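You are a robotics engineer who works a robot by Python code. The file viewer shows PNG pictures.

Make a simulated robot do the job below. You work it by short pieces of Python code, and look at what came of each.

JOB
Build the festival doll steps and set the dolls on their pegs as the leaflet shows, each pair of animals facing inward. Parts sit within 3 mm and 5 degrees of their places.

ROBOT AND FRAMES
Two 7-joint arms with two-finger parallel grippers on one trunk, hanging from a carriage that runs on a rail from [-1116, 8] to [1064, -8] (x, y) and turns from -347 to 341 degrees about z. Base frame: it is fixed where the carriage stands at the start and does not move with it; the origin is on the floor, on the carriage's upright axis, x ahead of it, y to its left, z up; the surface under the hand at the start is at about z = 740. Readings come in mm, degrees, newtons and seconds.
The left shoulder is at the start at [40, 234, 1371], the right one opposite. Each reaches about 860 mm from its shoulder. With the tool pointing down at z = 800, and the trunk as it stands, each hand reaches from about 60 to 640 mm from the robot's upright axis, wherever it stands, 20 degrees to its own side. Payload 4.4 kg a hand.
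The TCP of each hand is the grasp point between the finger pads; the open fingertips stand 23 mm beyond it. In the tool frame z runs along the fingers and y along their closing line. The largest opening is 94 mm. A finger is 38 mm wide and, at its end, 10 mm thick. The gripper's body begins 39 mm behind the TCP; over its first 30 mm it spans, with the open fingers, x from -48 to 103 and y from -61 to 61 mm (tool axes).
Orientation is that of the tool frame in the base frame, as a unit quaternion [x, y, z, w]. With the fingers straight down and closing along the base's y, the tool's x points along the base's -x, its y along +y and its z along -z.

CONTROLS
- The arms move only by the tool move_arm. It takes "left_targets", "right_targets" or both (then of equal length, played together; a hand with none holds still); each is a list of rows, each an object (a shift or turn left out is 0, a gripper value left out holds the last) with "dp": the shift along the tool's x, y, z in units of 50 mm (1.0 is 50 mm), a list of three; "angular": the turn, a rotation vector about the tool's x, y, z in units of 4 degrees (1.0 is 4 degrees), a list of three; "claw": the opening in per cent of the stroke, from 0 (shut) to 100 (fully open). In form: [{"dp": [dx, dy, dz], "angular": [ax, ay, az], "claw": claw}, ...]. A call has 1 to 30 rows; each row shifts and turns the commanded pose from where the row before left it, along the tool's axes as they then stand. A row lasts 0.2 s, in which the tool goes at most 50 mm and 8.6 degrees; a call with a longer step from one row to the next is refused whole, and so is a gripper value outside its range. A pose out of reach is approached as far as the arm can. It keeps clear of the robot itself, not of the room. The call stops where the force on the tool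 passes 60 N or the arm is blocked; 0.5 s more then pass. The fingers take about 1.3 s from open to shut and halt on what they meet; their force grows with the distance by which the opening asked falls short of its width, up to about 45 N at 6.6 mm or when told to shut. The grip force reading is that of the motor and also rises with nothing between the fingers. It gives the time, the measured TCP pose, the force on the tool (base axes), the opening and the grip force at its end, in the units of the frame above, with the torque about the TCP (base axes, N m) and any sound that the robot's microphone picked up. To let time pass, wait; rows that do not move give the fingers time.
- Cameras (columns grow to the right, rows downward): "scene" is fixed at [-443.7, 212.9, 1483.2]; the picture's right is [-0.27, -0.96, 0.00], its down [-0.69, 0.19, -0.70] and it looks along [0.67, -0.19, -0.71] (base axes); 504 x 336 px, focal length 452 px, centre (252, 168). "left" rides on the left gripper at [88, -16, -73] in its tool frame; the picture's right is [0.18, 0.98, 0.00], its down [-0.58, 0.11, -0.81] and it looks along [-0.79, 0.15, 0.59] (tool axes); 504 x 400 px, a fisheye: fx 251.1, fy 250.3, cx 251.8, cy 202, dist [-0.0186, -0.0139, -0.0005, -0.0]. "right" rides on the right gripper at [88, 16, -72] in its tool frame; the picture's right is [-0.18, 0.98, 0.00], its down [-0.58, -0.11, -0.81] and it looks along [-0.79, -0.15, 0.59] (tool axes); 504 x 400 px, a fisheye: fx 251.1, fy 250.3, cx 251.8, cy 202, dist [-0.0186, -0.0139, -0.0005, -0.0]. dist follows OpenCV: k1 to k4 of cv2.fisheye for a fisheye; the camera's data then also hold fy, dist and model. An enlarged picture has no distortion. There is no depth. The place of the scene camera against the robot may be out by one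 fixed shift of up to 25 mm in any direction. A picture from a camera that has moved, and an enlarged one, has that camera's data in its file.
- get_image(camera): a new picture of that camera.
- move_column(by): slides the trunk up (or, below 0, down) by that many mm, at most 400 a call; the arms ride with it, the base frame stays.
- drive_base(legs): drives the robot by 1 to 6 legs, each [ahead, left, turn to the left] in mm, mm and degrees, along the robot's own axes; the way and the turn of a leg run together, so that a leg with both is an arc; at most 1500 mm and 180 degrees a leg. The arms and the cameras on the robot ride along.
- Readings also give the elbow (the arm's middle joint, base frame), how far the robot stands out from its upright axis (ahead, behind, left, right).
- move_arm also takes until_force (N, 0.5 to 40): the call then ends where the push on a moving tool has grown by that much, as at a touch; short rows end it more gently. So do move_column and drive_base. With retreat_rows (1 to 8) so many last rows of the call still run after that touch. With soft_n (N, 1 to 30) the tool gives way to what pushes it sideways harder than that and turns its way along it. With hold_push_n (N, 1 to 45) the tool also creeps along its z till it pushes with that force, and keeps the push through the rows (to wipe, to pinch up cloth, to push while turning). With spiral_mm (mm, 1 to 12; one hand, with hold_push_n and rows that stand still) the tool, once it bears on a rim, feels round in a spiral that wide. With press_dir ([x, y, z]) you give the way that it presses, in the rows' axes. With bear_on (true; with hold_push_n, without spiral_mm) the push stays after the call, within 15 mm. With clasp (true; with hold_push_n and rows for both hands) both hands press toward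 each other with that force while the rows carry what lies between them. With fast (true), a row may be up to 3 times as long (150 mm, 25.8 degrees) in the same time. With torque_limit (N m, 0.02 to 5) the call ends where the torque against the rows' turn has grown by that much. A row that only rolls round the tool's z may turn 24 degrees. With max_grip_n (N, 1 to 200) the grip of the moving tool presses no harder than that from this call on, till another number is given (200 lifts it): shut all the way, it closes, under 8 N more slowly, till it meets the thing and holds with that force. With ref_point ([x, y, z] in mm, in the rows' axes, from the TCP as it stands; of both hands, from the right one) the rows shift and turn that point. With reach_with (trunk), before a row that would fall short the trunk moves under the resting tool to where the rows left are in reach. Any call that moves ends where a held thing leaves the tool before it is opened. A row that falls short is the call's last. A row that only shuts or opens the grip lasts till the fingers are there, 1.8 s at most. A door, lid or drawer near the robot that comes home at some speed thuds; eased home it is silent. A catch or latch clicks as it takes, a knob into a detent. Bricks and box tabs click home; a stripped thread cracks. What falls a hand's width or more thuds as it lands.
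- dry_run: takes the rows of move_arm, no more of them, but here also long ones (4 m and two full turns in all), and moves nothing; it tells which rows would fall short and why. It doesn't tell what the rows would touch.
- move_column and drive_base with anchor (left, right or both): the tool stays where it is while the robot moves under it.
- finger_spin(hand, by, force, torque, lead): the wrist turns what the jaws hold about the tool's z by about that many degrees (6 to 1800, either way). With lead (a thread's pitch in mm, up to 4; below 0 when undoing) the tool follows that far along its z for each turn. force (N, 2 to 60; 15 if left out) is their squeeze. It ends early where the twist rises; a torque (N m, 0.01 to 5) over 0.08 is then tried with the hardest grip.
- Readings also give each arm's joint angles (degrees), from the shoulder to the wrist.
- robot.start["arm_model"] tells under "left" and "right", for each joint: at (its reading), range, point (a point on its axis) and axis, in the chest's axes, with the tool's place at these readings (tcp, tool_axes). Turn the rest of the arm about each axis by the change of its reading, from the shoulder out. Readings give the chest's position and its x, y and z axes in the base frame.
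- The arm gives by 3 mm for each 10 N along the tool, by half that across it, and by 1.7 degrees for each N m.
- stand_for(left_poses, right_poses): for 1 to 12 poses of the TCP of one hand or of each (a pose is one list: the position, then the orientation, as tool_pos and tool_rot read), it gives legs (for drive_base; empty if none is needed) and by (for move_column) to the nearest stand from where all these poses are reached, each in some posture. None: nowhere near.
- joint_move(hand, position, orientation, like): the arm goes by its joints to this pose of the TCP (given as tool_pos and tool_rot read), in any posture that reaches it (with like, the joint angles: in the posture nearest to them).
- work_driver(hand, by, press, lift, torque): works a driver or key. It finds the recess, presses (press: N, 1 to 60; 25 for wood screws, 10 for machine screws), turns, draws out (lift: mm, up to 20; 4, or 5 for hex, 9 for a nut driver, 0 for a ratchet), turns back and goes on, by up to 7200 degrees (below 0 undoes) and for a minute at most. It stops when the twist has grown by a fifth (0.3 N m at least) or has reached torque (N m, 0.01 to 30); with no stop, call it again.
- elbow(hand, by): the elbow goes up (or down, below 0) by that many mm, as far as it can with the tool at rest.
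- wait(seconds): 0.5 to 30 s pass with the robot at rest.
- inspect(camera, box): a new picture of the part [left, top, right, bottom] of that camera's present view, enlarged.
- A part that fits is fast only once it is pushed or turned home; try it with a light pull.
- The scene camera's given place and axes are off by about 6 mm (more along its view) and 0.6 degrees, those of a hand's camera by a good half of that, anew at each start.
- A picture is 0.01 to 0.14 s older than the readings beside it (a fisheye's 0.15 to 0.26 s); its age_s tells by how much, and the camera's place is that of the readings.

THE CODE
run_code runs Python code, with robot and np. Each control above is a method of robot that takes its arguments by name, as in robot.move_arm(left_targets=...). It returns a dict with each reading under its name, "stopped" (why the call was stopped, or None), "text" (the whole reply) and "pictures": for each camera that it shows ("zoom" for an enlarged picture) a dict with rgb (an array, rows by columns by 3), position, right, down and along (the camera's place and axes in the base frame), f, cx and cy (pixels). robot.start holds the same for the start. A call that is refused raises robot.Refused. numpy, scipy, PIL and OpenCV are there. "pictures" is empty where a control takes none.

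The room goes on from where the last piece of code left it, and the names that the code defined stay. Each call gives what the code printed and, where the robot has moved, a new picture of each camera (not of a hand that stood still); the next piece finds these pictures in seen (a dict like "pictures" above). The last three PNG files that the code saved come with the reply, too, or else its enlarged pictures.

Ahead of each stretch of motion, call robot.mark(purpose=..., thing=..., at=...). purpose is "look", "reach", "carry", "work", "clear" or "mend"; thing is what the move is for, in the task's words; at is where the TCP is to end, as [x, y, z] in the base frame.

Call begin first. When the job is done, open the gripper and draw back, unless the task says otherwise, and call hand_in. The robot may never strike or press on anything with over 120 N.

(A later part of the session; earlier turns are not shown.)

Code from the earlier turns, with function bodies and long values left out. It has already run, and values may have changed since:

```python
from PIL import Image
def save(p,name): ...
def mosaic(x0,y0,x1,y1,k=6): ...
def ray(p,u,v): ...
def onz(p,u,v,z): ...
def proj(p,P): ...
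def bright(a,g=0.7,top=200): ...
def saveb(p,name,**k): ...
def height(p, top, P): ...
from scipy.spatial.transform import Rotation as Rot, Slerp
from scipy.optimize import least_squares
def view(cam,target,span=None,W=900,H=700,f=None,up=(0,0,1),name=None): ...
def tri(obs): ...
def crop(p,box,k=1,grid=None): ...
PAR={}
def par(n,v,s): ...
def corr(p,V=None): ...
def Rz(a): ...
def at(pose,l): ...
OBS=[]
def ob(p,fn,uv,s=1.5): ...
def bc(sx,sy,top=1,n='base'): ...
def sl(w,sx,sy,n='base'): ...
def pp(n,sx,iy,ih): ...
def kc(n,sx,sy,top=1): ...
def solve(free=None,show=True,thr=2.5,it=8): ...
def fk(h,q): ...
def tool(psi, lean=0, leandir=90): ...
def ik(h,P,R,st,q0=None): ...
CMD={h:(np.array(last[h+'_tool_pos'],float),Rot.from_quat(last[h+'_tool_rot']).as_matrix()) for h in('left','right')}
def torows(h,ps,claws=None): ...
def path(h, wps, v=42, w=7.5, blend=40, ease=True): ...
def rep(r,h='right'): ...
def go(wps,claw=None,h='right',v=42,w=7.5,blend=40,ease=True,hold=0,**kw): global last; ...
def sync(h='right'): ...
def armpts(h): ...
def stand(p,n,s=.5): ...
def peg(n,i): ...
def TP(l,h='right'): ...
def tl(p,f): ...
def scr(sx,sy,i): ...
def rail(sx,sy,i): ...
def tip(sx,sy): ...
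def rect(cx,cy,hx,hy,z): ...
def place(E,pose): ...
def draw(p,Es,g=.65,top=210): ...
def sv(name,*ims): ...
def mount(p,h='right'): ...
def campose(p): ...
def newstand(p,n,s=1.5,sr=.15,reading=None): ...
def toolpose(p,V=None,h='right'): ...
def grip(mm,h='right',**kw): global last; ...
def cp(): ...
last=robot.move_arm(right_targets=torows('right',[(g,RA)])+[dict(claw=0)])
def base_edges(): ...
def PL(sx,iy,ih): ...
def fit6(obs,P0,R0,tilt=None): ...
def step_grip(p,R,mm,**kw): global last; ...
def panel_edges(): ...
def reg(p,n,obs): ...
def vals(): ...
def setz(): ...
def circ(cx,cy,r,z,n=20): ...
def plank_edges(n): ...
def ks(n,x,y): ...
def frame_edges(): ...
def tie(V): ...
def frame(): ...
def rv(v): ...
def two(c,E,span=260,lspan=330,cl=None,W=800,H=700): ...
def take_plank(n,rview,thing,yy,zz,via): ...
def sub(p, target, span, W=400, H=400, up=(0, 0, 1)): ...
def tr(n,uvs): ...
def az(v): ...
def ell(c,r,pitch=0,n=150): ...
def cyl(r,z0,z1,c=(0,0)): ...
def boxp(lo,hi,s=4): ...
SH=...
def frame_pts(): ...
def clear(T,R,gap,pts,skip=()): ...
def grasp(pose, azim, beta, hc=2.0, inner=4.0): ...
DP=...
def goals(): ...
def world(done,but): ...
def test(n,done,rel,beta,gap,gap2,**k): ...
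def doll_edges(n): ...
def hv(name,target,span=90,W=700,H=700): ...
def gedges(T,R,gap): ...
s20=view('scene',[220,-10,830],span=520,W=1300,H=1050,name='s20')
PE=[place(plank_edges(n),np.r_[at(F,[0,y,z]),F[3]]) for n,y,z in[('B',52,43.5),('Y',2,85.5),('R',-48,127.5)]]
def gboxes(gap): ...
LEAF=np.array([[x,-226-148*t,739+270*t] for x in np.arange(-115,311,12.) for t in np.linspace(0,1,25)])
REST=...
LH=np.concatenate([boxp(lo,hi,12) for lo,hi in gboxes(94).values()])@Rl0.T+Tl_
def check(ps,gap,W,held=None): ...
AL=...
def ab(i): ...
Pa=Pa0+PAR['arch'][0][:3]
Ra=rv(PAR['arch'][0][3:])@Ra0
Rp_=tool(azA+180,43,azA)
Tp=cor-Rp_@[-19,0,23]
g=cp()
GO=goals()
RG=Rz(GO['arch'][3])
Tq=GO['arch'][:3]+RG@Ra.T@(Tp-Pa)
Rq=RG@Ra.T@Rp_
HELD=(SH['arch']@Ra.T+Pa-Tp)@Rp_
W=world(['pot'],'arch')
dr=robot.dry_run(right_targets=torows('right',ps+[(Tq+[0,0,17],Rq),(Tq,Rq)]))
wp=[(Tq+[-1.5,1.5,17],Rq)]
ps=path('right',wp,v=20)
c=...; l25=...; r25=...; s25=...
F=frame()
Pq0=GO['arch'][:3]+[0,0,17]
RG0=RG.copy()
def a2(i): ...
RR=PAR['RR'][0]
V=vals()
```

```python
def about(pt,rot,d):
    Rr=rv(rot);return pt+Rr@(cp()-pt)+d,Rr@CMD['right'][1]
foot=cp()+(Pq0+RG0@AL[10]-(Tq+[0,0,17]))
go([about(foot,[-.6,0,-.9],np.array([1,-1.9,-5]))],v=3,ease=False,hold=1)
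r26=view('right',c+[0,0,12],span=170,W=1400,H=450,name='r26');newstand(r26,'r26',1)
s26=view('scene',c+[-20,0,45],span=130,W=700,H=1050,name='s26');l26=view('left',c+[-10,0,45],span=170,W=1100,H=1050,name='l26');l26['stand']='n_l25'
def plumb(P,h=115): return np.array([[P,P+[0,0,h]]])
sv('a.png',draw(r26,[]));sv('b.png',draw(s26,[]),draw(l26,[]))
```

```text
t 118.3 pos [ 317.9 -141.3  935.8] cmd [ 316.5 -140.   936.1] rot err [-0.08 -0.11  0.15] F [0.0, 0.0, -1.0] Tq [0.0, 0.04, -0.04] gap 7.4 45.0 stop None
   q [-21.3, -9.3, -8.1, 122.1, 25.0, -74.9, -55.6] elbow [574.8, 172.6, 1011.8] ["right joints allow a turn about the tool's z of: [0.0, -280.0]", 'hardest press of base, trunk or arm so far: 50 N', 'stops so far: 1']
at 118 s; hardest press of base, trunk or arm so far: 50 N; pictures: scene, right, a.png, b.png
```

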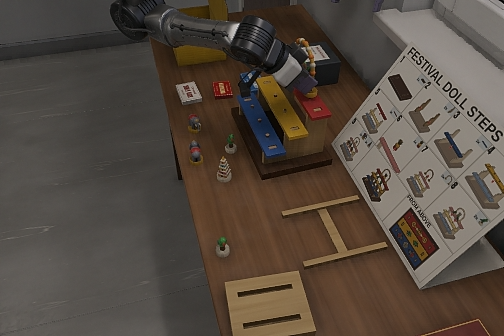

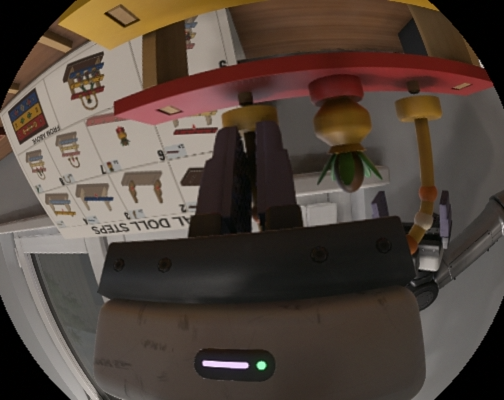

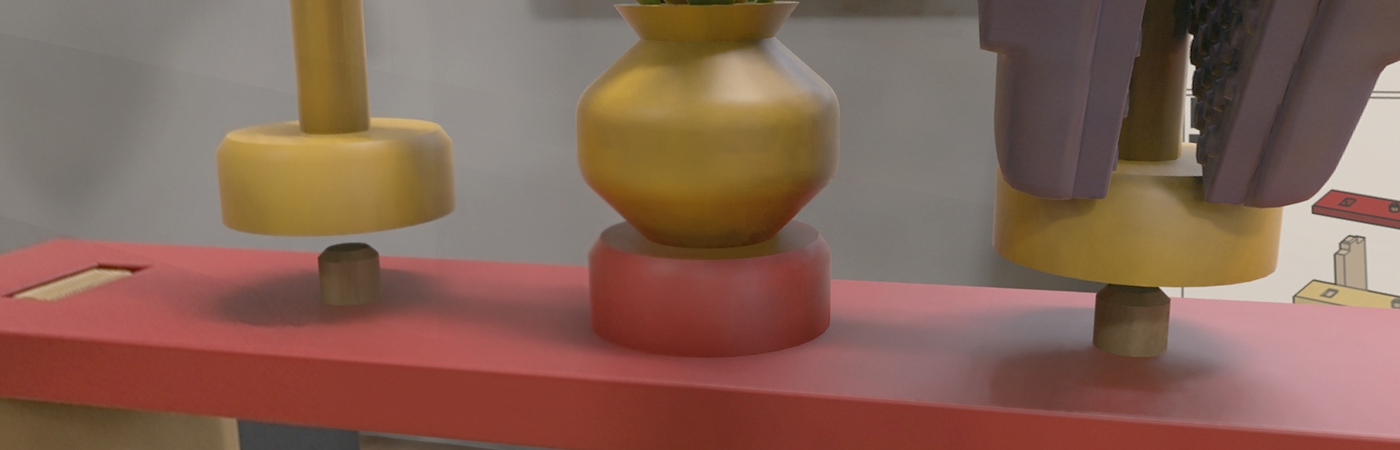

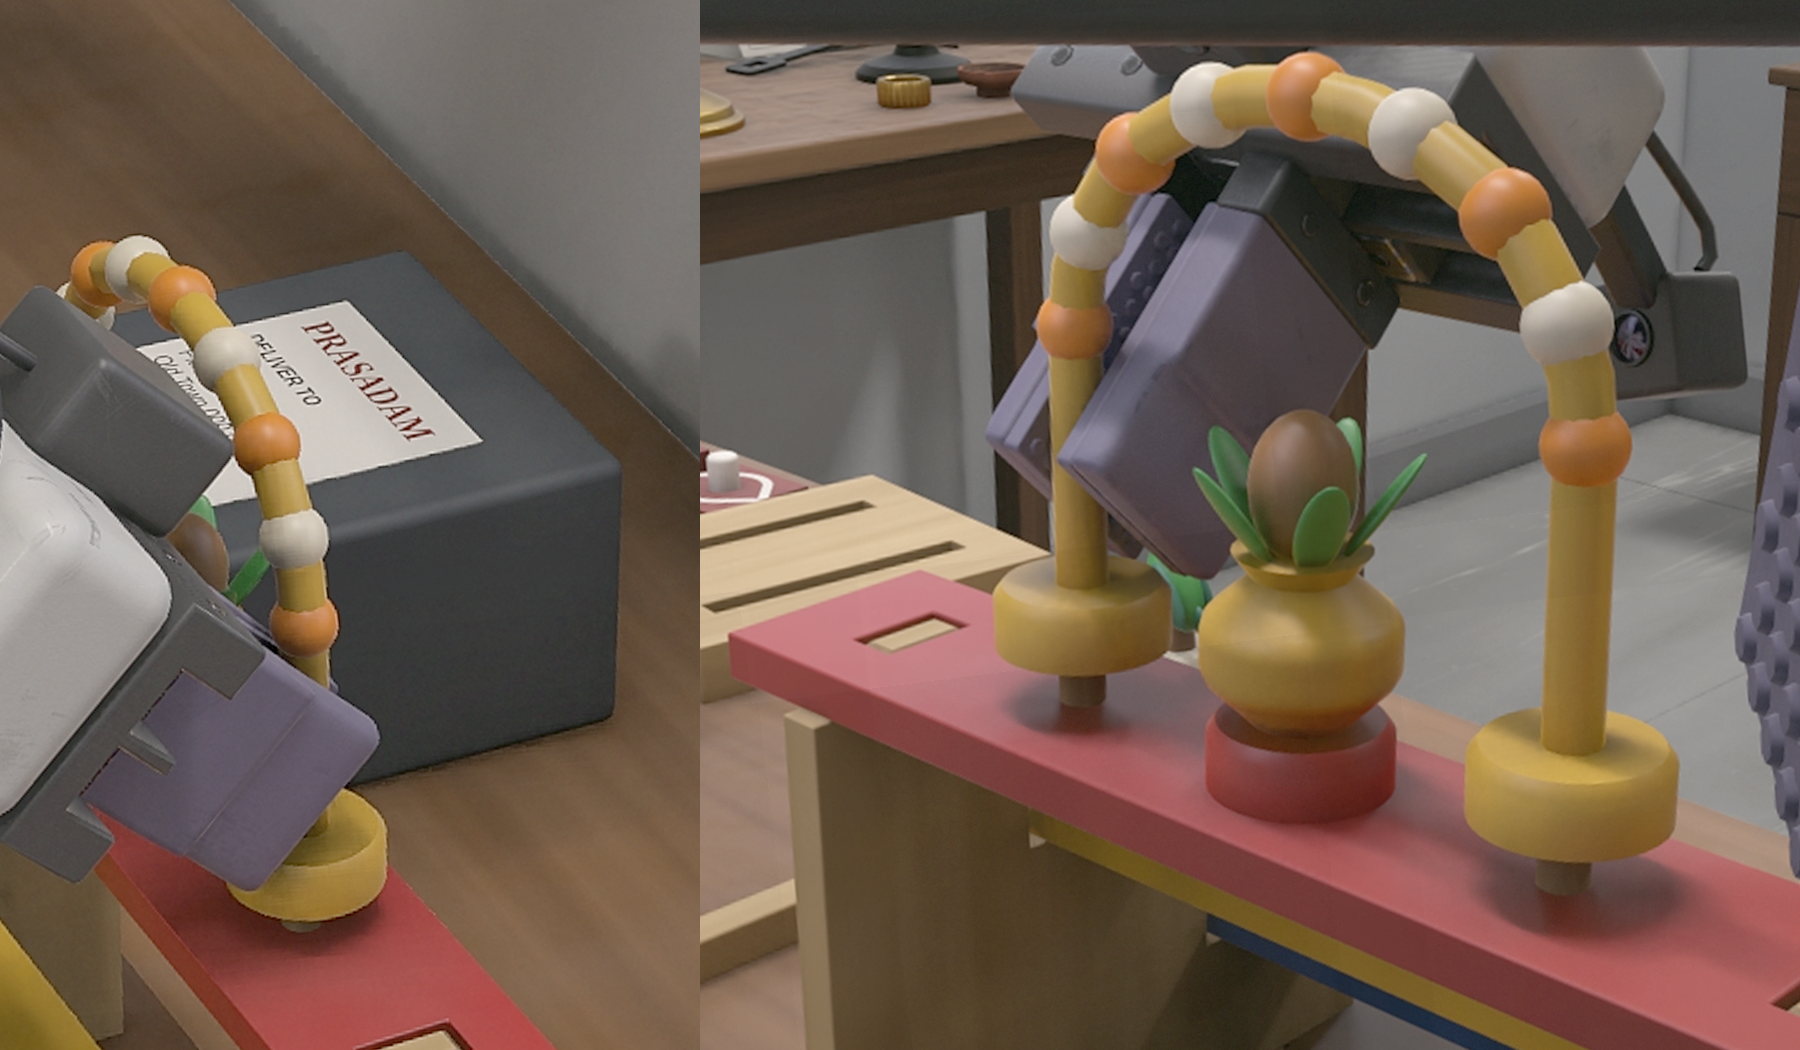

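```python
foot=cp()+(Pq0+RG0@AL[10]-(Tq+[0,0,17]))
p1,R1=about(foot,[0,0,-1.05],np.array([0,0,-.5]))
go([(p1,R1),(p1+[0,0,-13],None)],v=2.5,w=.6,blend=0,ease=False,until_force=5)
r27=view('right',c+[0,0,12],span=170,W=1000,H=400,name='r27');l27=view('left',c+[0,0,15],span=140,W=800,H=400,name='l27')
sv('a.png',draw(r27,[]),draw(l27,[]))
```

```text
t 119.8 pos [ 316.5 -140.4  933.6] cmd [ 316.8 -140.   922.6] rot err [ 0.02 -0.5   0.04] F [-0.4, -0.3, -1.0] Tq [0.01, -0.02, 0.01] gap 7.4 45.3 stop stopped in row 5 (right hand): the force on the tool changed by as much as was asked; the commanded pose now lies on the row's line, as far along as the tool got
   q [-21.7, -9.5, -7.9, 121.7, 24.8, -73.9, -55.1] elbow [576.5, 173.3, 1014.1] ["right joints allow a turn about the tool's z of: [0.0, -280.0]", 'hardest press of base, trunk or arm so far: 50 N', 'stops so far: 1', "stopped in row 5 (right hand): the force on the tool changed by as much as was asked; the commanded pose now lies on the row's line, as far along as the tool got"]
at 120 s; hardest press of base, trunk or arm so far: 50 N; pictures: scene, right, a.png
```

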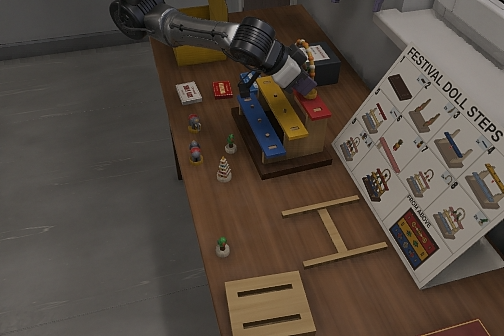

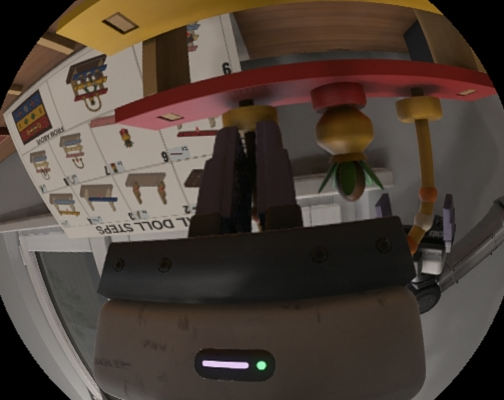

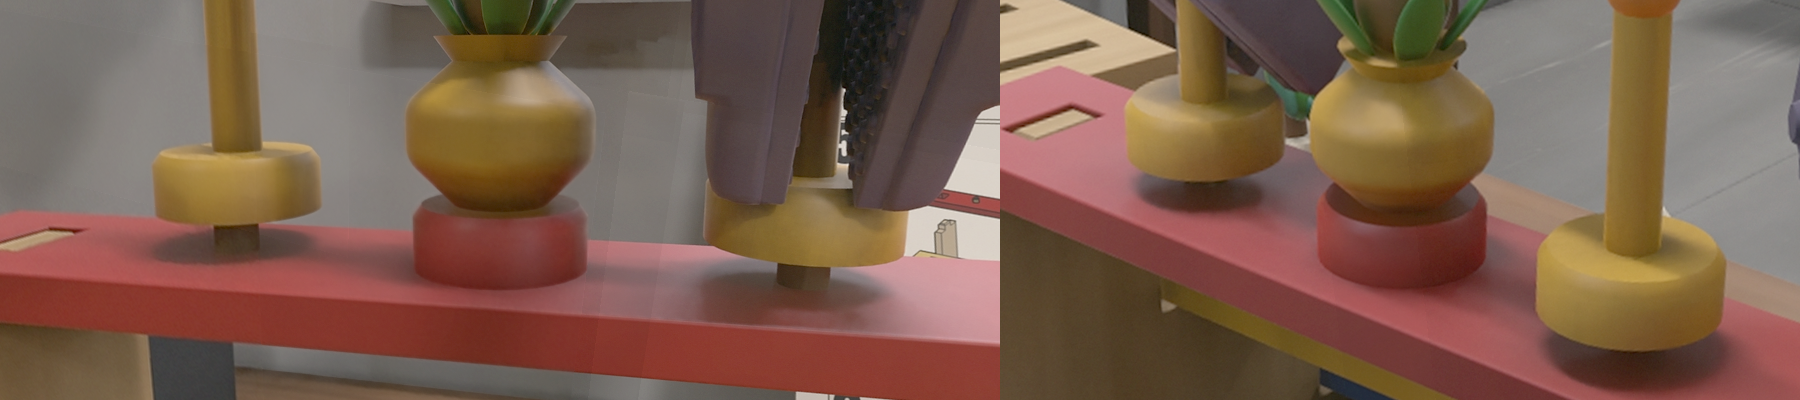

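```python
RR=PAR['RR'][0];pm,pl_=at(RR,[-50,0,8]),at(RR,[50,0,8])
vs=[view('scene',pm,span=60,W=600,H=500),view('left',pm,span=60,W=600,H=500),view('right',pm,span=60,W=600,H=500)]
vt=[view('scene',at(RR,[-10,0,60]),span=150,W=600,H=600),view('left',pl_,span=60,W=600,H=600),view('right',pl_,span=60,W=600,H=600)]
F=frame()
Image.fromarray(np.vstack([np.hstack([draw(v,[place(circ(-50,0,15,6),np.r_[at(F,[0,-48.5,127.5]),F[3]]),PE[2]] if v['cam']=='scene' else []) for v in vs]),np.hstack([draw(v,[]) for v in vt])])).save('a.png')
```

```text
at 120 s; hardest press of base, trunk or arm so far: 50 N; pictures: a.png
```

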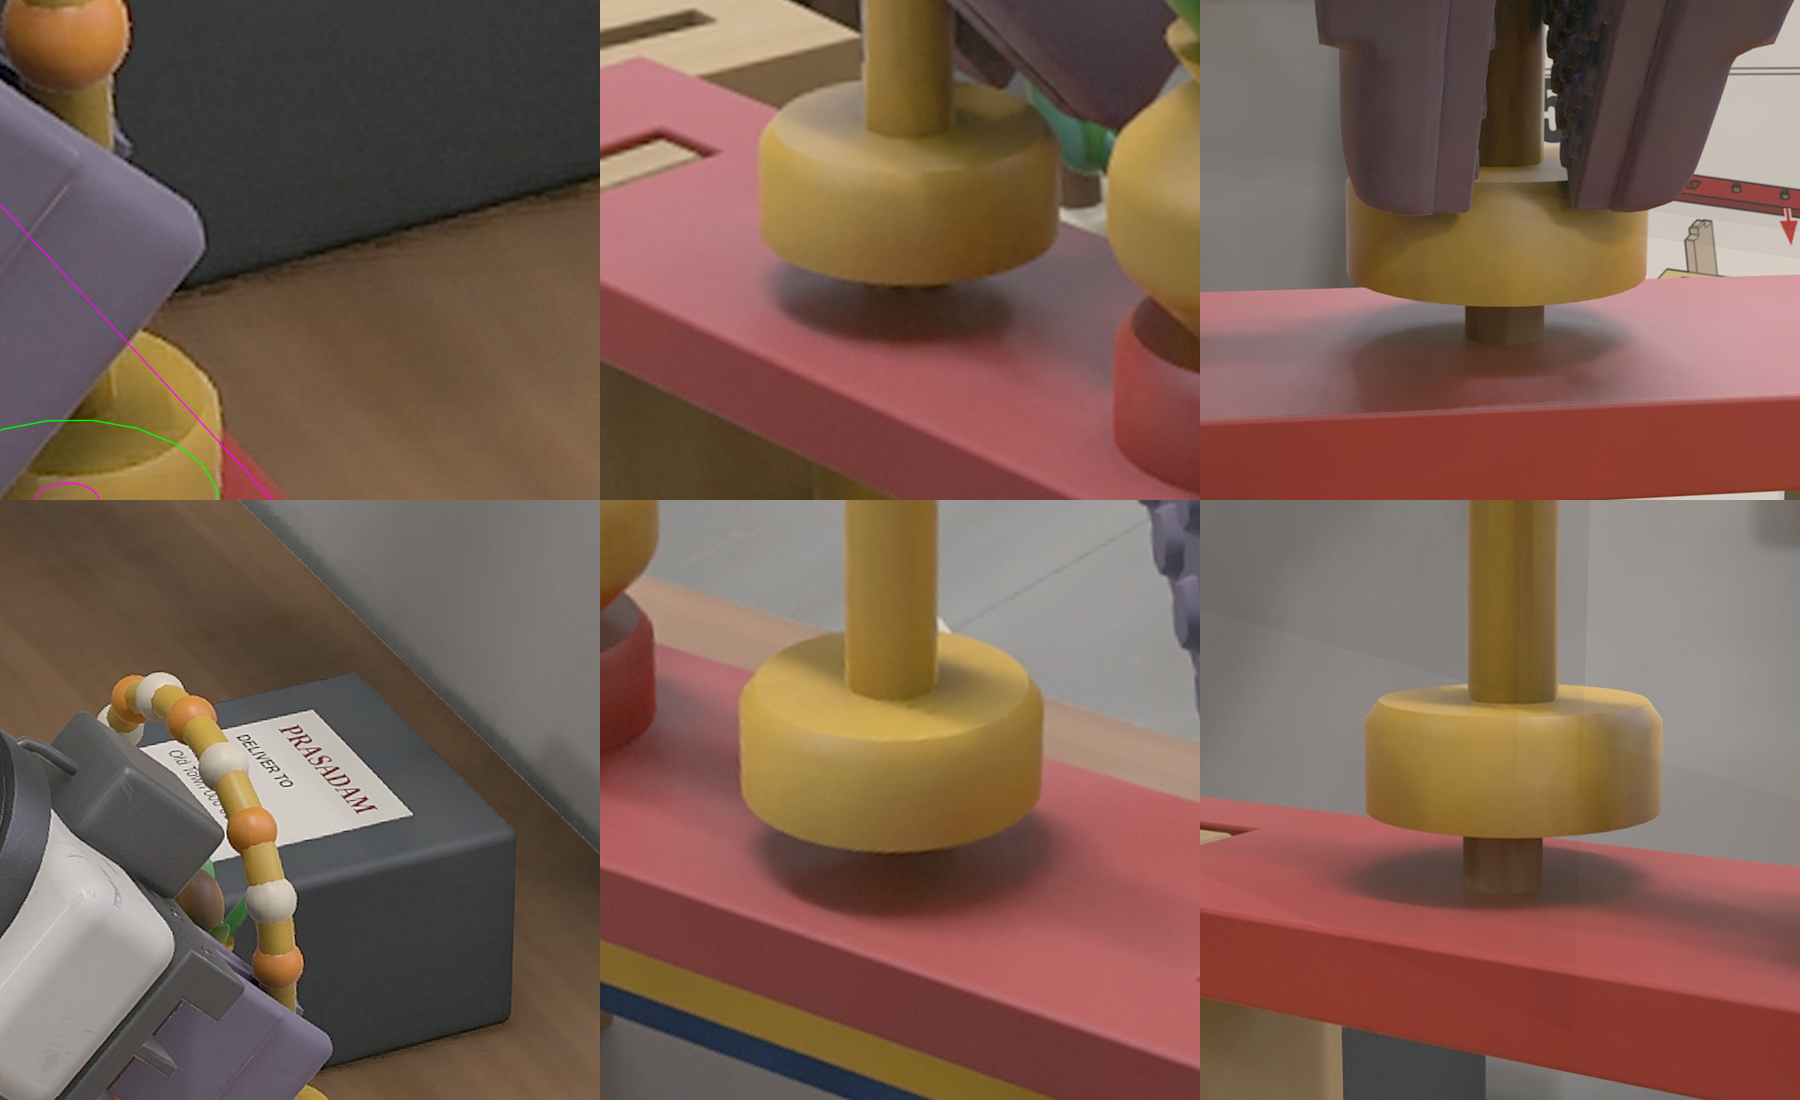

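```python
def beadline(p,obs):
    q=corr(p)
    def f(x):
        R=rv([x[3],0,0])@Rz(x[4]);return np.concatenate([proj(q,x[:3]+R@(AL[i]-AL[10]))[0]-uv for i,uv in obs]+[[(x[0]-317.5)*3]])
    so=least_squares(f,[317,-160,893,0.1,1.5]);print(np.array2string(so.x,precision=2),so.fun.round(1))
beadline(vt[0],[(8,(278,466)),(7,(272,401)),(6,(253,329)),(5,(225,265)),(4,(192,217)),(3,(160,195)),(2,(134,198))])
beadline(s26,[(8,(304,625)),(7,(294,540)),(6,(267,445)),(5,(227,359)),(4,(182,297)),(3,(137,267)),(2,(102,272))])
beadline(s25,[(8,(392,635)),(7,(384,547)),(6,(358,452)),(5,(315,365)),(4,(271,303)),(3,(224,272)),(2,(186,278))])
q=corr(s20);a,b=onz(q,762,120,893.3),onz(q,851,239,893.3);print(a,b,az(a-b))
a,b=onz(q,661,67,886.5),onz(q,869,358,886.5);print(az(a-b))
```

```text
[ 317.16 -157.87  895.09    1.3     0.64] [-1.5 -5.8 -0.8 -3.9 -0.2 -0.8  0.3  0.9  0.7  4.3  0.8  2.4  0.4  2.8 -1. ]
[ 317.11 -159.34  898.63    0.36    1.36] [-1.6 -4.3 -0.5 -3.9 -0.3 -1.2  0.6  1.4  0.2  3.7  1.   2.1  0.3  2.1 -1.2]
[ 316.99 -156.81  902.57    1.57    2.44] [-1.9 -6.3 -1.  -3.8 -1.1 -1.8  2.6  1.4 -0.2  3.8  0.7  3.5  0.6  3.  -1.5]
[ 417.7 -157.   893.3] [ 318.3 -159.7  893.3] 1.5
1.6
at 120 s; hardest press of base, trunk or arm so far: 50 N; pictures: none, as the robot has not moved
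```

```python
CMD['right']=(np.r_[cp()[:2],933.2],CMD['right'][1])
robot.mark(purpose='mend',thing='arch',at=Tq.tolist())
foot=cp()+(Pq0+RG0@AL[10]-(Tq+[0,0,17]))
go([about(foot,[0,0,1.3],np.array([-.6,0,1.]))],ease=False,hold=1)
vs=[view('left',pm,span=48,W=480,H=400),view('right',pm,span=48,W=480,H=400),view('left',pl_,span=48,W=480,H=400),view('right',pl_,span=48,W=480,H=400)]
sv('a.png',*[draw(v,[]) for v in vs])
```

```text
t 120.6 pos [ 316.6 -141.7  932.9] cmd [ 315.8 -140.   934.2] rot err [ 0.1  -0.16  0.18] F [-1.1, 0.0, -0.1] Tq [0.04, 0.03, -0.01] gap 7.4 45.3 stop None
   q [-21.1, -8.9, -8.2, 121.5, 25.3, -74.6, -55.6] elbow [570.5, 174.7, 1012.7] ["right joints allow a turn about the tool's z of: [0.0, -280.0]", 'hardest press of base, trunk or arm so far: 50 N', 'stops so far: 1']
at 121 s; hardest press of base, trunk or arm so far: 50 N; pictures: scene, a.png
```

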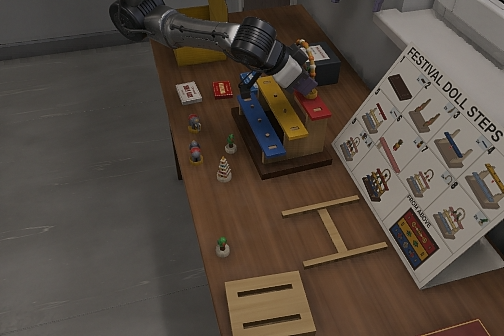

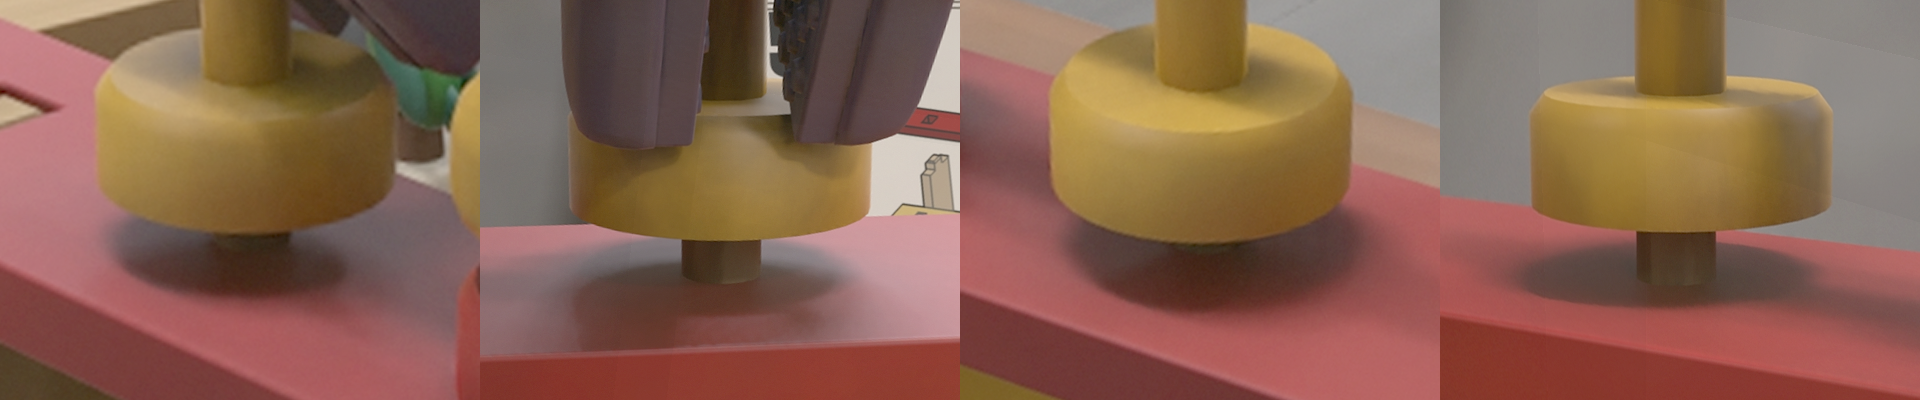

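```python
robot.mark(purpose='carry',thing='arch',at=Tq.tolist())
p1=cp()+[0,.4,-.3]
ps=[(p1,CMD['right'][1])]+[(p1+[0,0,-2.5*i],CMD['right'][1]) for i in range(1,6)]
last=robot.move_arm(right_targets=torows('right',ps),until_force=6);CMD['right']=ps[-1];rep(last)
vs=[view('left',pm,span=48,W=480,H=400),view('right',pm,span=48,W=480,H=400),view('left',pl_,span=48,W=480,H=400),view('right',pl_,span=48,W=480,H=400)]
sv('a.png',*[draw(v,[]) for v in vs])
```

```text
t 122.3 pos [ 315.7 -140.5  927.7] cmd [ 315.8 -139.6  921.4] rot err [-0.3  -0.06  0.23] F [-1.2, -0.2, -0.5] Tq [0.03, 0.02, 0.03] gap 7.4 45.1 stop stopped in row 6 (right hand): the force on the tool changed by as much as was asked; the commanded pose now lies on the row's line, as far along as the tool got
   q [-21.2, -8.4, -8.1, 120.5, 26.0, -73.3, -56.2] elbow [568.4, 177.8, 1012.8] ["right joints allow a turn about the tool's z of: [0.0, -280.0]", 'hardest press of base, trunk or arm so far: 50 N', 'stops so far: 1', "stopped in row 6 (right hand): the force on the tool changed by as much as was asked; the commanded pose now lies on the row's line, as far along as the tool got"]
at 122 s; hardest press of base, trunk or arm so far: 50 N; pictures: scene, right, a.png
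```

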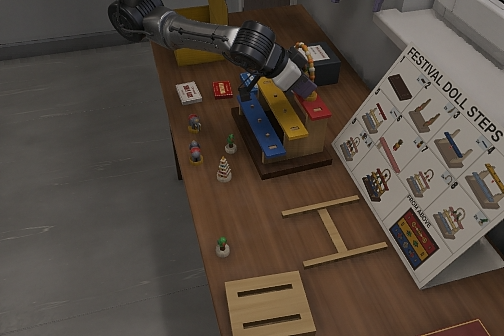

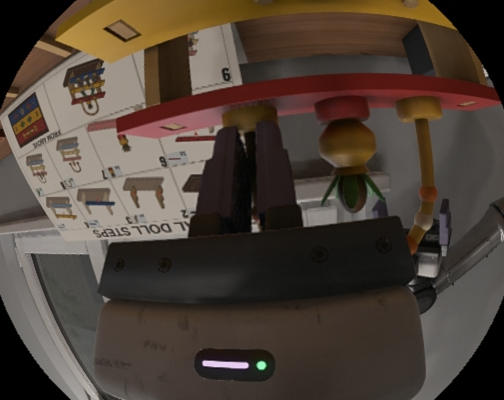

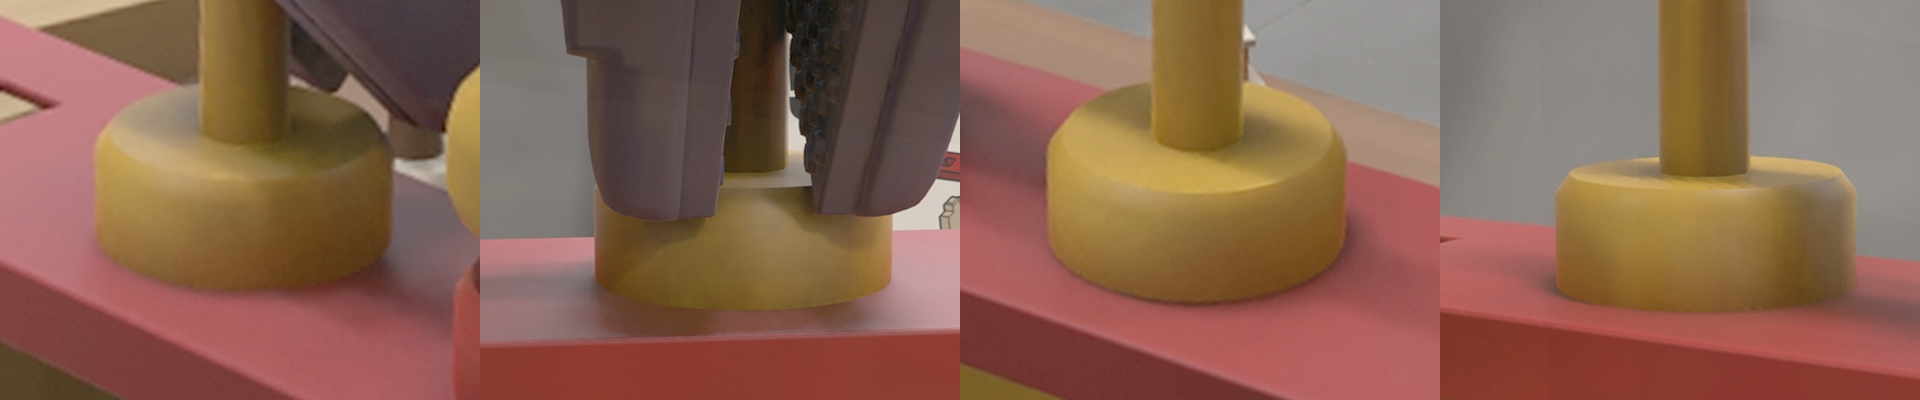

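```python
CMD['right']=(np.array([315.8,-140.,927.]),CMD['right'][1]);keep=CMD['right']
def lagged(start,ps,tau=.25,dt=.02):
    out=[];T,R=start[0].copy(),Rot.from_matrix(start[1]);seq=[start]+ps+[ps[-1]]*4
    for (a,ra),(b,rb) in zip(seq,seq[1:]):
        sl_=Slerp([0,1],Rot.from_matrix([ra,rb]))
        for j in range(1,11):
            T=T+(a+(b-a)*j/10-T)*dt/tau;R=Rot.from_rotvec((sl_(j/10)*R.inv()).as_rotvec()*dt/tau)*R
            if j%5==0: out.append((T.copy(),R.as_matrix()))
    return out
CMD['right']=(np.array([366.7,-158.6,902.3]),tool(1.9));Tg,Rg=grasp(DP['pot'],DP['pot'][3]+180,50,hc=3,inner=2);u=Rz(DP['pot'][3]+180)[:,0]
ps=path('right',[(cp()+[0,0,50],None),([285,-10,955],tool(88,15,-20)),(Tg+u*45+[0,0,95],Rg),(Tg+[0,0,1],Rg)],w=8.4,blend=[10,60,30]);A0=place(SH['arch'],DP['arch'])
print([clear(T,R,54,A0) for T,R in ps[-7:]]);print([clear(T,R,54,A0) for T,R in lagged(CMD['right'],ps)[-18::2]]);CMD['right']=keep
def bgrasp(pose,C,rel,beta,roll,a,b):
    # C: grip point in the doll; it lies at tool (a,0,b); roll leans the hand about the doll's long axis
    azm=pose[3]+rel;R=rv(Rz(pose[3])[:,0]*roll)@tool(azm+180,beta,azm);return at(pose,C)-R@[a,0,b],R
FP=frame_pts();GO=goals()
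def near(W,P,r=170): return {k:v[np.linalg.norm(v-P,axis=1)<r] for k,v in W.items() if (np.linalg.norm(v-P,axis=1)<r).any()}
FING=('f+','f-','t+','t-');BODY=tuple(k for k in gboxes(0) if k not in FING)
for n,done,sg in(('p1',['pot','arch'],1),('p2',['pot','arch','p1'],-1)):
    allp=np.concatenate(list(near(world(done,n),GO[n][:3]+[0,0,50],130).values()));allp=allp[allp[:,2]>850];res=[]
    for al in(0,6,12,18):
      for roll in(0,4,8):
        best=None
        for be in(25,32,38,44,50):
          for a in(-4,2,8):
            T,R=bgrasp(GO[n],[-1.5,0,32],180+sg*al,be,sg*roll,a,12)
            cb=min((clear(T+[0,0,dz],R,24,allp,FING) for dz in(0,12)),key=lambda t:t[1]);cf=min(clear(T+[0,0,dz],R,24,allp,BODY)[1] for dz in(0,12))
            sc=min(cb[1],cf*3)
            if best is None or sc>best[0]:best=(sc,be,a,cb,cf)
        print(n,'alpha',al,'roll',roll,best[1:])
```

```text
[('f-', 55.7), ('f-', 45.9), ('f-', 38.6), ('f-', 26.5), ('t-', 21.0), ('rail', 17.3), ('rail', 14.8)]
[('f-', 51.9), ('f-', 41.1), ('f-', 26.7), ('t-', 21.1), ('t-', 19.6), ('rail', 18.1), ('rail', 15.1), ('rail', 14.8), ('rail', 14.8)]
p1 alpha 0 roll 0 (44, 8, ('rail', 0.5), 2.0)
p1 alpha 0 roll 4 (50, -4, ('rail', 2.7), 1.8)
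p1 alpha 0 roll 8 (38, -4, ('rail', 5.1), 2.0)
p1 alpha 6 roll 0 (50, -4, ('rail', 4.2), 2.3)
p1 alpha 6 roll 4 (50, -4, ('rail', 6.2), 3.2)
p1 alpha 6 roll 8 (38, 8, ('rail', 8.7), 3.5)
p1 alpha 12 roll 0 (38, 8, ('rail', 5.4), 2.2)
p1 alpha 12 roll 4 (38, 8, ('rail', 8.8), 2.5)
p1 alpha 12 roll 8 (50, -4, ('rail', 8.7), 2.7)
p1 alpha 18 roll 0 (32, 8, ('rail', 6.0), 2.0)
p1 alpha 18 roll 4 (25, 8, ('rail', 6.1), 1.8)
p1 alpha 18 roll 8 (38, 8, ('rail', 12.3), 2.0)
p2 alpha 0 roll 0 (50, 2, ('rail', 0.4), 2.0)
p2 alpha 0 roll 4 (44, 2, ('rail', 2.2), 1.5)
p2 alpha 0 roll 8 (44, -4, ('rail', 5.6), 1.8)
p2 alpha 6 roll 0 (50, -4, ('rail', 3.8), 2.3)
p2 alpha 6 roll 4 (50, -4, ('rail', 6.1), 3.2)
p2 alpha 6 roll 8 (38, 8, ('rail', 8.3), 3.5)
p2 alpha 12 roll 0 (44, 2, ('cam', 5.6), 1.7)
p2 alpha 12 roll 4 (38, 8, ('rail', 8.4), 2.5)
p2 alpha 12 roll 8 (50, -4, ('rail', 8.7), 2.7)
p2 alpha 18 roll 0 (44, 8, ('rail', 3.1), 2.0)
p2 alpha 18 roll 4 (38, 8, ('cam', 8.9), 1.8)
p2 alpha 18 roll 8 (38, 8, ('rail', 12.3), 2.0)
at 122 s; hardest press of base, trunk or arm so far: 50 N; pictures: none, as the robot has not moved
```

```python
gb0=gboxes;WIDE=[0]
def gboxes(gap):
    B=gb0(gap)
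    if WIDE[0]: B['rail']=([-27.5,-64,-59],[27.5,64,-39]);B['body']=([-28,-64,-98],[28,64,-58])
    return B
for n,done,sg in(('p1',['pot','arch'],1),('p2',['pot','arch','p1'],-1)):
    W=world(done,n);allp=np.concatenate(list(near(W,GO[n][:3]+[0,0,50],130).values()));allp=allp[allp[:,2]>850]
    pk=near(W,DP[n][:3]+[0,0,50],200)
    for al,roll in((8,3),(12,0),(12,4),(16,0),(16,4)):
        out=[]
        for be in(42,48,54,60):
          for a in(-8,-4,0,4,8):
            T,R=bgrasp(GO[n],[-1.5,0,32],180+sg*al,be,sg*roll,a,12);c_=[]
            for w in(0,1):
                WIDE[0]=w;c_.append(min((clear(T+[0,0,dz],R,24,allp,FING) for dz in(0,10)),key=lambda t:t[1]))
            WIDE[0]=0;cf=min(clear(T+[0,0,dz],R,24,allp,BODY)[1] for dz in(0,10));out.append((min(c_[0][1],c_[1][1]+1),be,a,c_,cf))
        b=max(out,key=lambda t:t[0]);T,R=bgrasp(DP[n],[-1.5,0,32],180+sg*al,b[1],sg*roll,b[2],12);WIDE[0]=1
        print(n,al,roll,b[1:],'pick(wide)',sorted([(clear(T,R,34,p)[::-1],m) for m,p in pk.items()])[:2]);WIDE[0]=0
```

```text
p1 8 3 (54, -8, [('rail', 5.8), ('rail', 5.4)], 3.0) pick(wide) [((-7.8, 'rail'), 'frame'), ((15.2, 'body'), 'el1')]
p1 12 0 (48, -4, [('rail', 6.7), ('rail', 6.0)], 0.8) pick(wide) [((-5.8, 'rail'), 'frame'), ((24.8, 'body'), 'el1')]
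p1 12 4 (42, 4, [('rail', 8.9), ('rail', 6.6)], 2.3) pick(wide) [((-3.4, 'rail'), 'frame'), ((20.8, 'body'), 'el1')]
p1 16 0 (42, 0, [('rail', 7.4), ('rail', 6.5)], 0.3) pick(wide) [((-1.8, 'rail'), 'frame'), ((26.9, 'box'), 'el1')]
p1 16 4 (42, 4, [('rail', 8.8), ('rail', 8.8)], 1.4) pick(wide) [((0.1, 'rail'), 'frame'), ((21.6, 'box'), 'el1')]
p2 8 3 (54, -8, [('rail', 5.8), ('rail', 5.6)], 3.0) pick(wide) [((52.6, 'wrist'), 'tower')]
p2 12 0 (48, -4, [('rail', 6.7), ('rail', 5.8)], 0.8) pick(wide) [((69.4, 'wrist'), 'tower')]
p2 12 4 (42, 4, [('rail', 8.7), ('rail', 6.5)], 2.3) pick(wide) [((75.0, 'wrist'), 'tower')]
p2 16 0 (48, -8, [('rail', 7.5), ('rail', 6.3)], 0.2) pick(wide) [((73.7, 'wrist'), 'tower')]
p2 16 4 (42, 4, [('rail', 8.8), ('rail', 8.8)], 1.4) pick(wide) [((75.2, 'wrist'), 'tower')]
at 122 s; hardest press of base, trunk or arm so far: 50 N; pictures: none, as the robot has not moved
```

```python
GA=dict(p1=([-1.5,0,32],192,44,4,2,12),p2=([-1.5,0,32],168,44,-4,2,12))
Tg,Rg=bgrasp(DP['p1'],*GA['p1']);T2,R2=bgrasp(GO['p1'],*GA['p1'])
W=world(['pot','arch'],None);W.update(leaf=LEAF,left=LH)
def mid(Ra_,Rb_,t): return Slerp([0,1],Rot.from_matrix([Ra_,Rb_]))(t).as_matrix()
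R0=CMD['right'][1]
wp=[(cp()+[-2,75,12],None),([350,30,935],mid(R0,Rg,.8)),(Tg+[0,18,65],Rg)]
ps=path('right',wp,v=30,w=6.5,blend=[8,40]);check(ps,22,W)
dr=robot.dry_run(right_targets=torows('right',ps+[(Tg,Rg),(Tg+[0,0,130],Rg),(T2+[0,0,12],R2),(T2,R2)]));print(dr['text'])
check([(Tg+np.array([0,18,65])*t,Rg) for t in np.linspace(1,0,7)],40,W);check([(Tg+np.array([0,0,65])*t,Rg) for t in np.linspace(1,0,7)],36,W)
```

```text
24 arch/f+:5 arch/f+:15 pot/f+:38 pot/f+:55 pot/f+:61 pot/f+:69 frame/f-:76 frame/f-:79 frame/f+:82 frame/f+:84 frame/f+:87 frame/f-:90 frame/f-:92 frame/f-:93 frame/f-:94 frame/f-:95 frame/f-:96 frame/f-:97 frame/f-:98 p1/f+:87 p1/f+:68 p1/f-:46 p1/f-:32 p1/f-:27
every row is in reach
7 p1/f-:28 p1/f-:20 p1/f-:14 p1/f-:10 p1/f-:7 p1/f-:8 p1/f+:5
7 p1/f+:26 p1/f+:20 p1/f+:14 p1/f+:10 p1/f+:8 p1/f+:8 p1/f+:4
at 122 s; hardest press of base, trunk or arm so far: 50 N; pictures: scene
```

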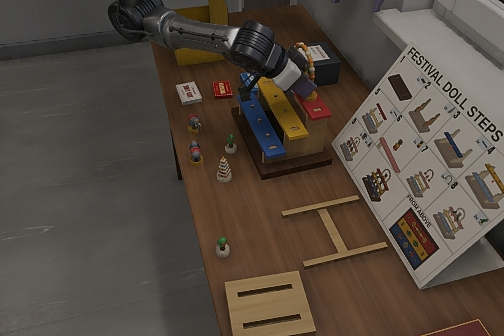

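```python
robot.mark(purpose='clear',thing='arch',at=wp[0][0].tolist())
grip(22)
go(wp[:1],v=25)
robot.mark(purpose='reach',thing='parrot',at=Tg.tolist())
go([wp[1],(Tg+[0,6,58],Rg)],claw=36,v=30,w=6.5,blend=40)
def poseerr():
    p=robot.get_image(camera='right')['pictures']['right'];T=campose(dict(position=np.array(p['position']),R0=np.c_[p['right'],p['down'],p['along']]))[0];return (T+last['right_tool_pos'])/2-cp()
e=poseerr();print(e)
if np.abs(e).max()<5 and not last['stopped']:
    go([(Tg-e*.6+[0,1,25],Rg),(Tg-e*.6,Rg)],v=5,blend=5,ease=False,until_force=4)
    r28=hv('r28',DP['p1'][:3]+[0,0,28],span=80);s28=view('scene',DP['p1'][:3]+[0,0,35],span=130,W=700,H=700)
    E=[place(doll_edges('p1'),DP['p1']),gedges(Tg,Rg,36)[:24]];sv('a.png',draw(r28,E[:1]),draw(s28,E));print(toolpose(r28)[0]-Tg)
```

```text
t 123.0 pos [ 315.7 -140.5  927.7] cmd [ 315.8 -140.   927. ] rot err [-0.3  -0.06  0.23] F [0.2, 0.5, -0.6] Tq [0.01, -0.03, -0.02] gap 22.4 0.0 stop None
   q [-21.2, -8.4, -8.1, 120.5, 26.0, -73.3, -56.2] elbow [568.4, 177.8, 1012.8] ["right joints allow a turn about the tool's z of: [0.0, -280.0]", 'hardest press of base, trunk or arm so far: 50 N', 'stops so far: 1']
t 124.6 pos [312.3 -66.8 941.1] cmd [313.8 -65.  939. ] rot err [-0.3  -0.06  0.23] F [0.4, 1.1, 0.0] Tq [-0.03, -0.02, 0.02] gap 22.4 0.0 stop None
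   q [-27.3, -2.2, -2.0, 128.2, 34.9, -75.3, -57.7] elbow [573.3, 234.4, 1022.9] ["right joints allow a turn about the tool's z of: [20.0, -270.0]", 'hardest press of base, trunk or arm so far: 50 N', 'stops so far: 1']
t 129.2 pos [364.3  23.2 835.2] cmd [364.7  24.9 836.4] rot err [-0.04 -0.22 -0.06] F [0.7, -0.2, -0.4] Tq [-0.01, 0.0, -0.01] gap 36.5 0.1 stop None
   q [-29.8, 22.9, -43.7, 113.7, -52.0, -67.8, -88.4] elbow [504.4, 357.4, 1053.2] ["right joints allow a turn about the tool's z of: [140.0, -160.0]", 'hardest press of base, trunk or arm so far: 50 N', 'stops so far: 1']
[ 0.2 -0.7 -1. ]
t 131.9 pos [362.3  19.6 778.6] cmd [364.6  19.3 779. ] rot err [-0.15 -0.12 -0.02] F [0.1, -0.1, -0.3] Tq [0.0, 0.0, 0.02] gap 36.5 0.1 stop None
   q [-26.8, 20.3, -44.0, 101.8, -54.5, -62.4, -81.8] elbow [504.2, 338.0, 1037.8] ["right joints allow a turn about the tool's z of: [150.0, -160.0]", 'hardest press of base, trunk or arm so far: 50 N', 'stops so far: 1']
[-1.5  1.3  0.9]
at 132 s; hardest press of base, trunk or arm so far: 50 N; pictures: scene, right, a.png
```

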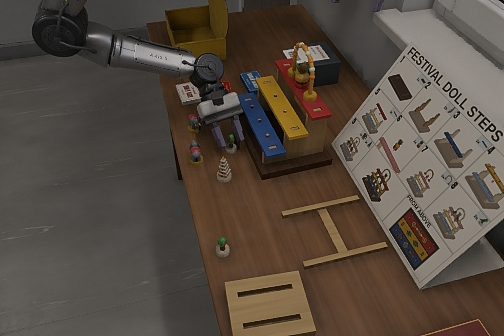

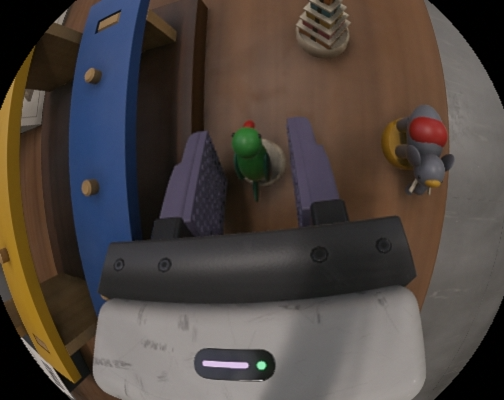

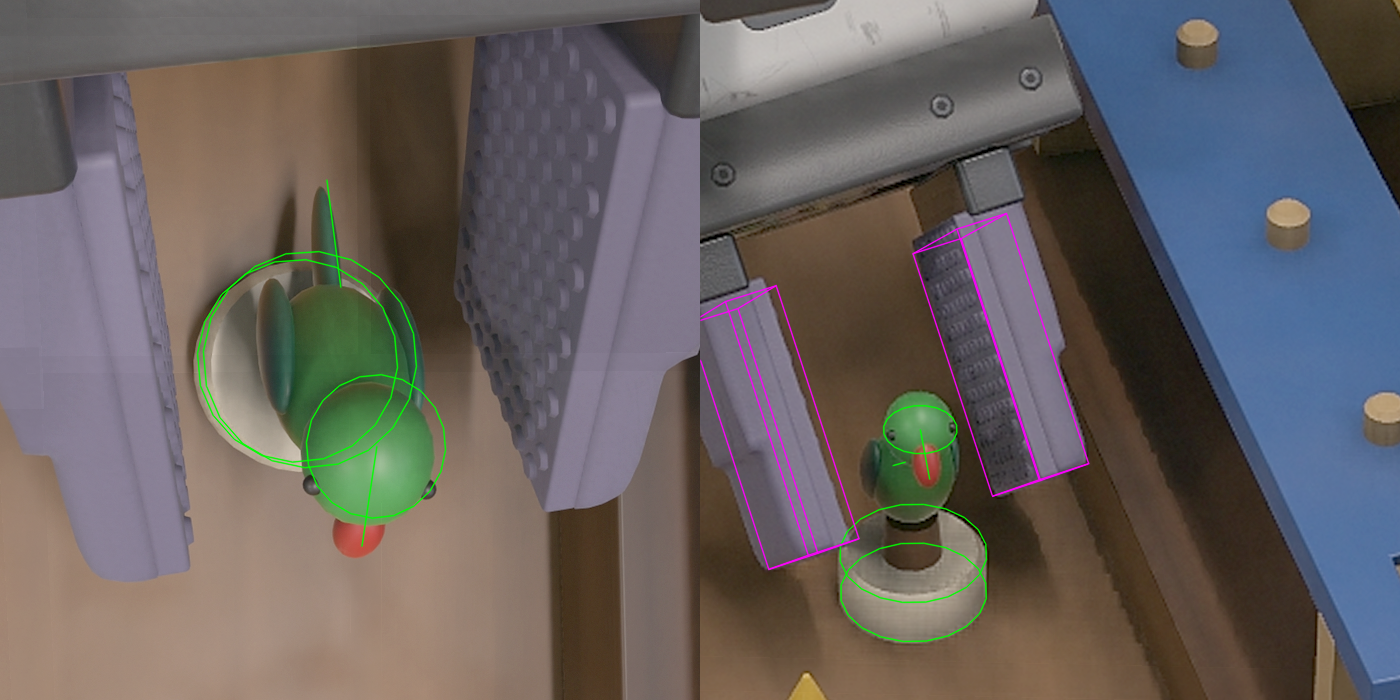

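```python
grip(0,max_grip_n=14)
r29=hv('r29',DP['p1'][:3]+[0,0,28],span=70);s29=view('scene',DP['p1'][:3]+[0,0,35],span=130,W=700,H=700)
sv('a.png',draw(r29,E[:1]),draw(s29,E[:1]));print(toolpose(r29)[0]-Tg)
```

```text
t 134.1 pos [362.3  19.5 778.8] cmd [364.6  19.3 779. ] rot err [-0.15 -0.12 -0.02] F [0.7, 1.0, 0.1] Tq [0.02, -0.03, 0.02] gap 13.8 11.5 stop None
   q [-26.8, 20.2, -44.0, 101.9, -54.6, -62.4, -81.8] elbow [504.2, 338.0, 1037.8] ["right joints allow a turn about the tool's z of: [150.0, -160.0]", 'hardest press of base, trunk or arm so far: 50 N', 'stops so far: 1']
[-1.5  1.2  1.1]
at 134 s; hardest press of base, trunk or arm so far: 50 N; pictures: scene, right, a.png
```

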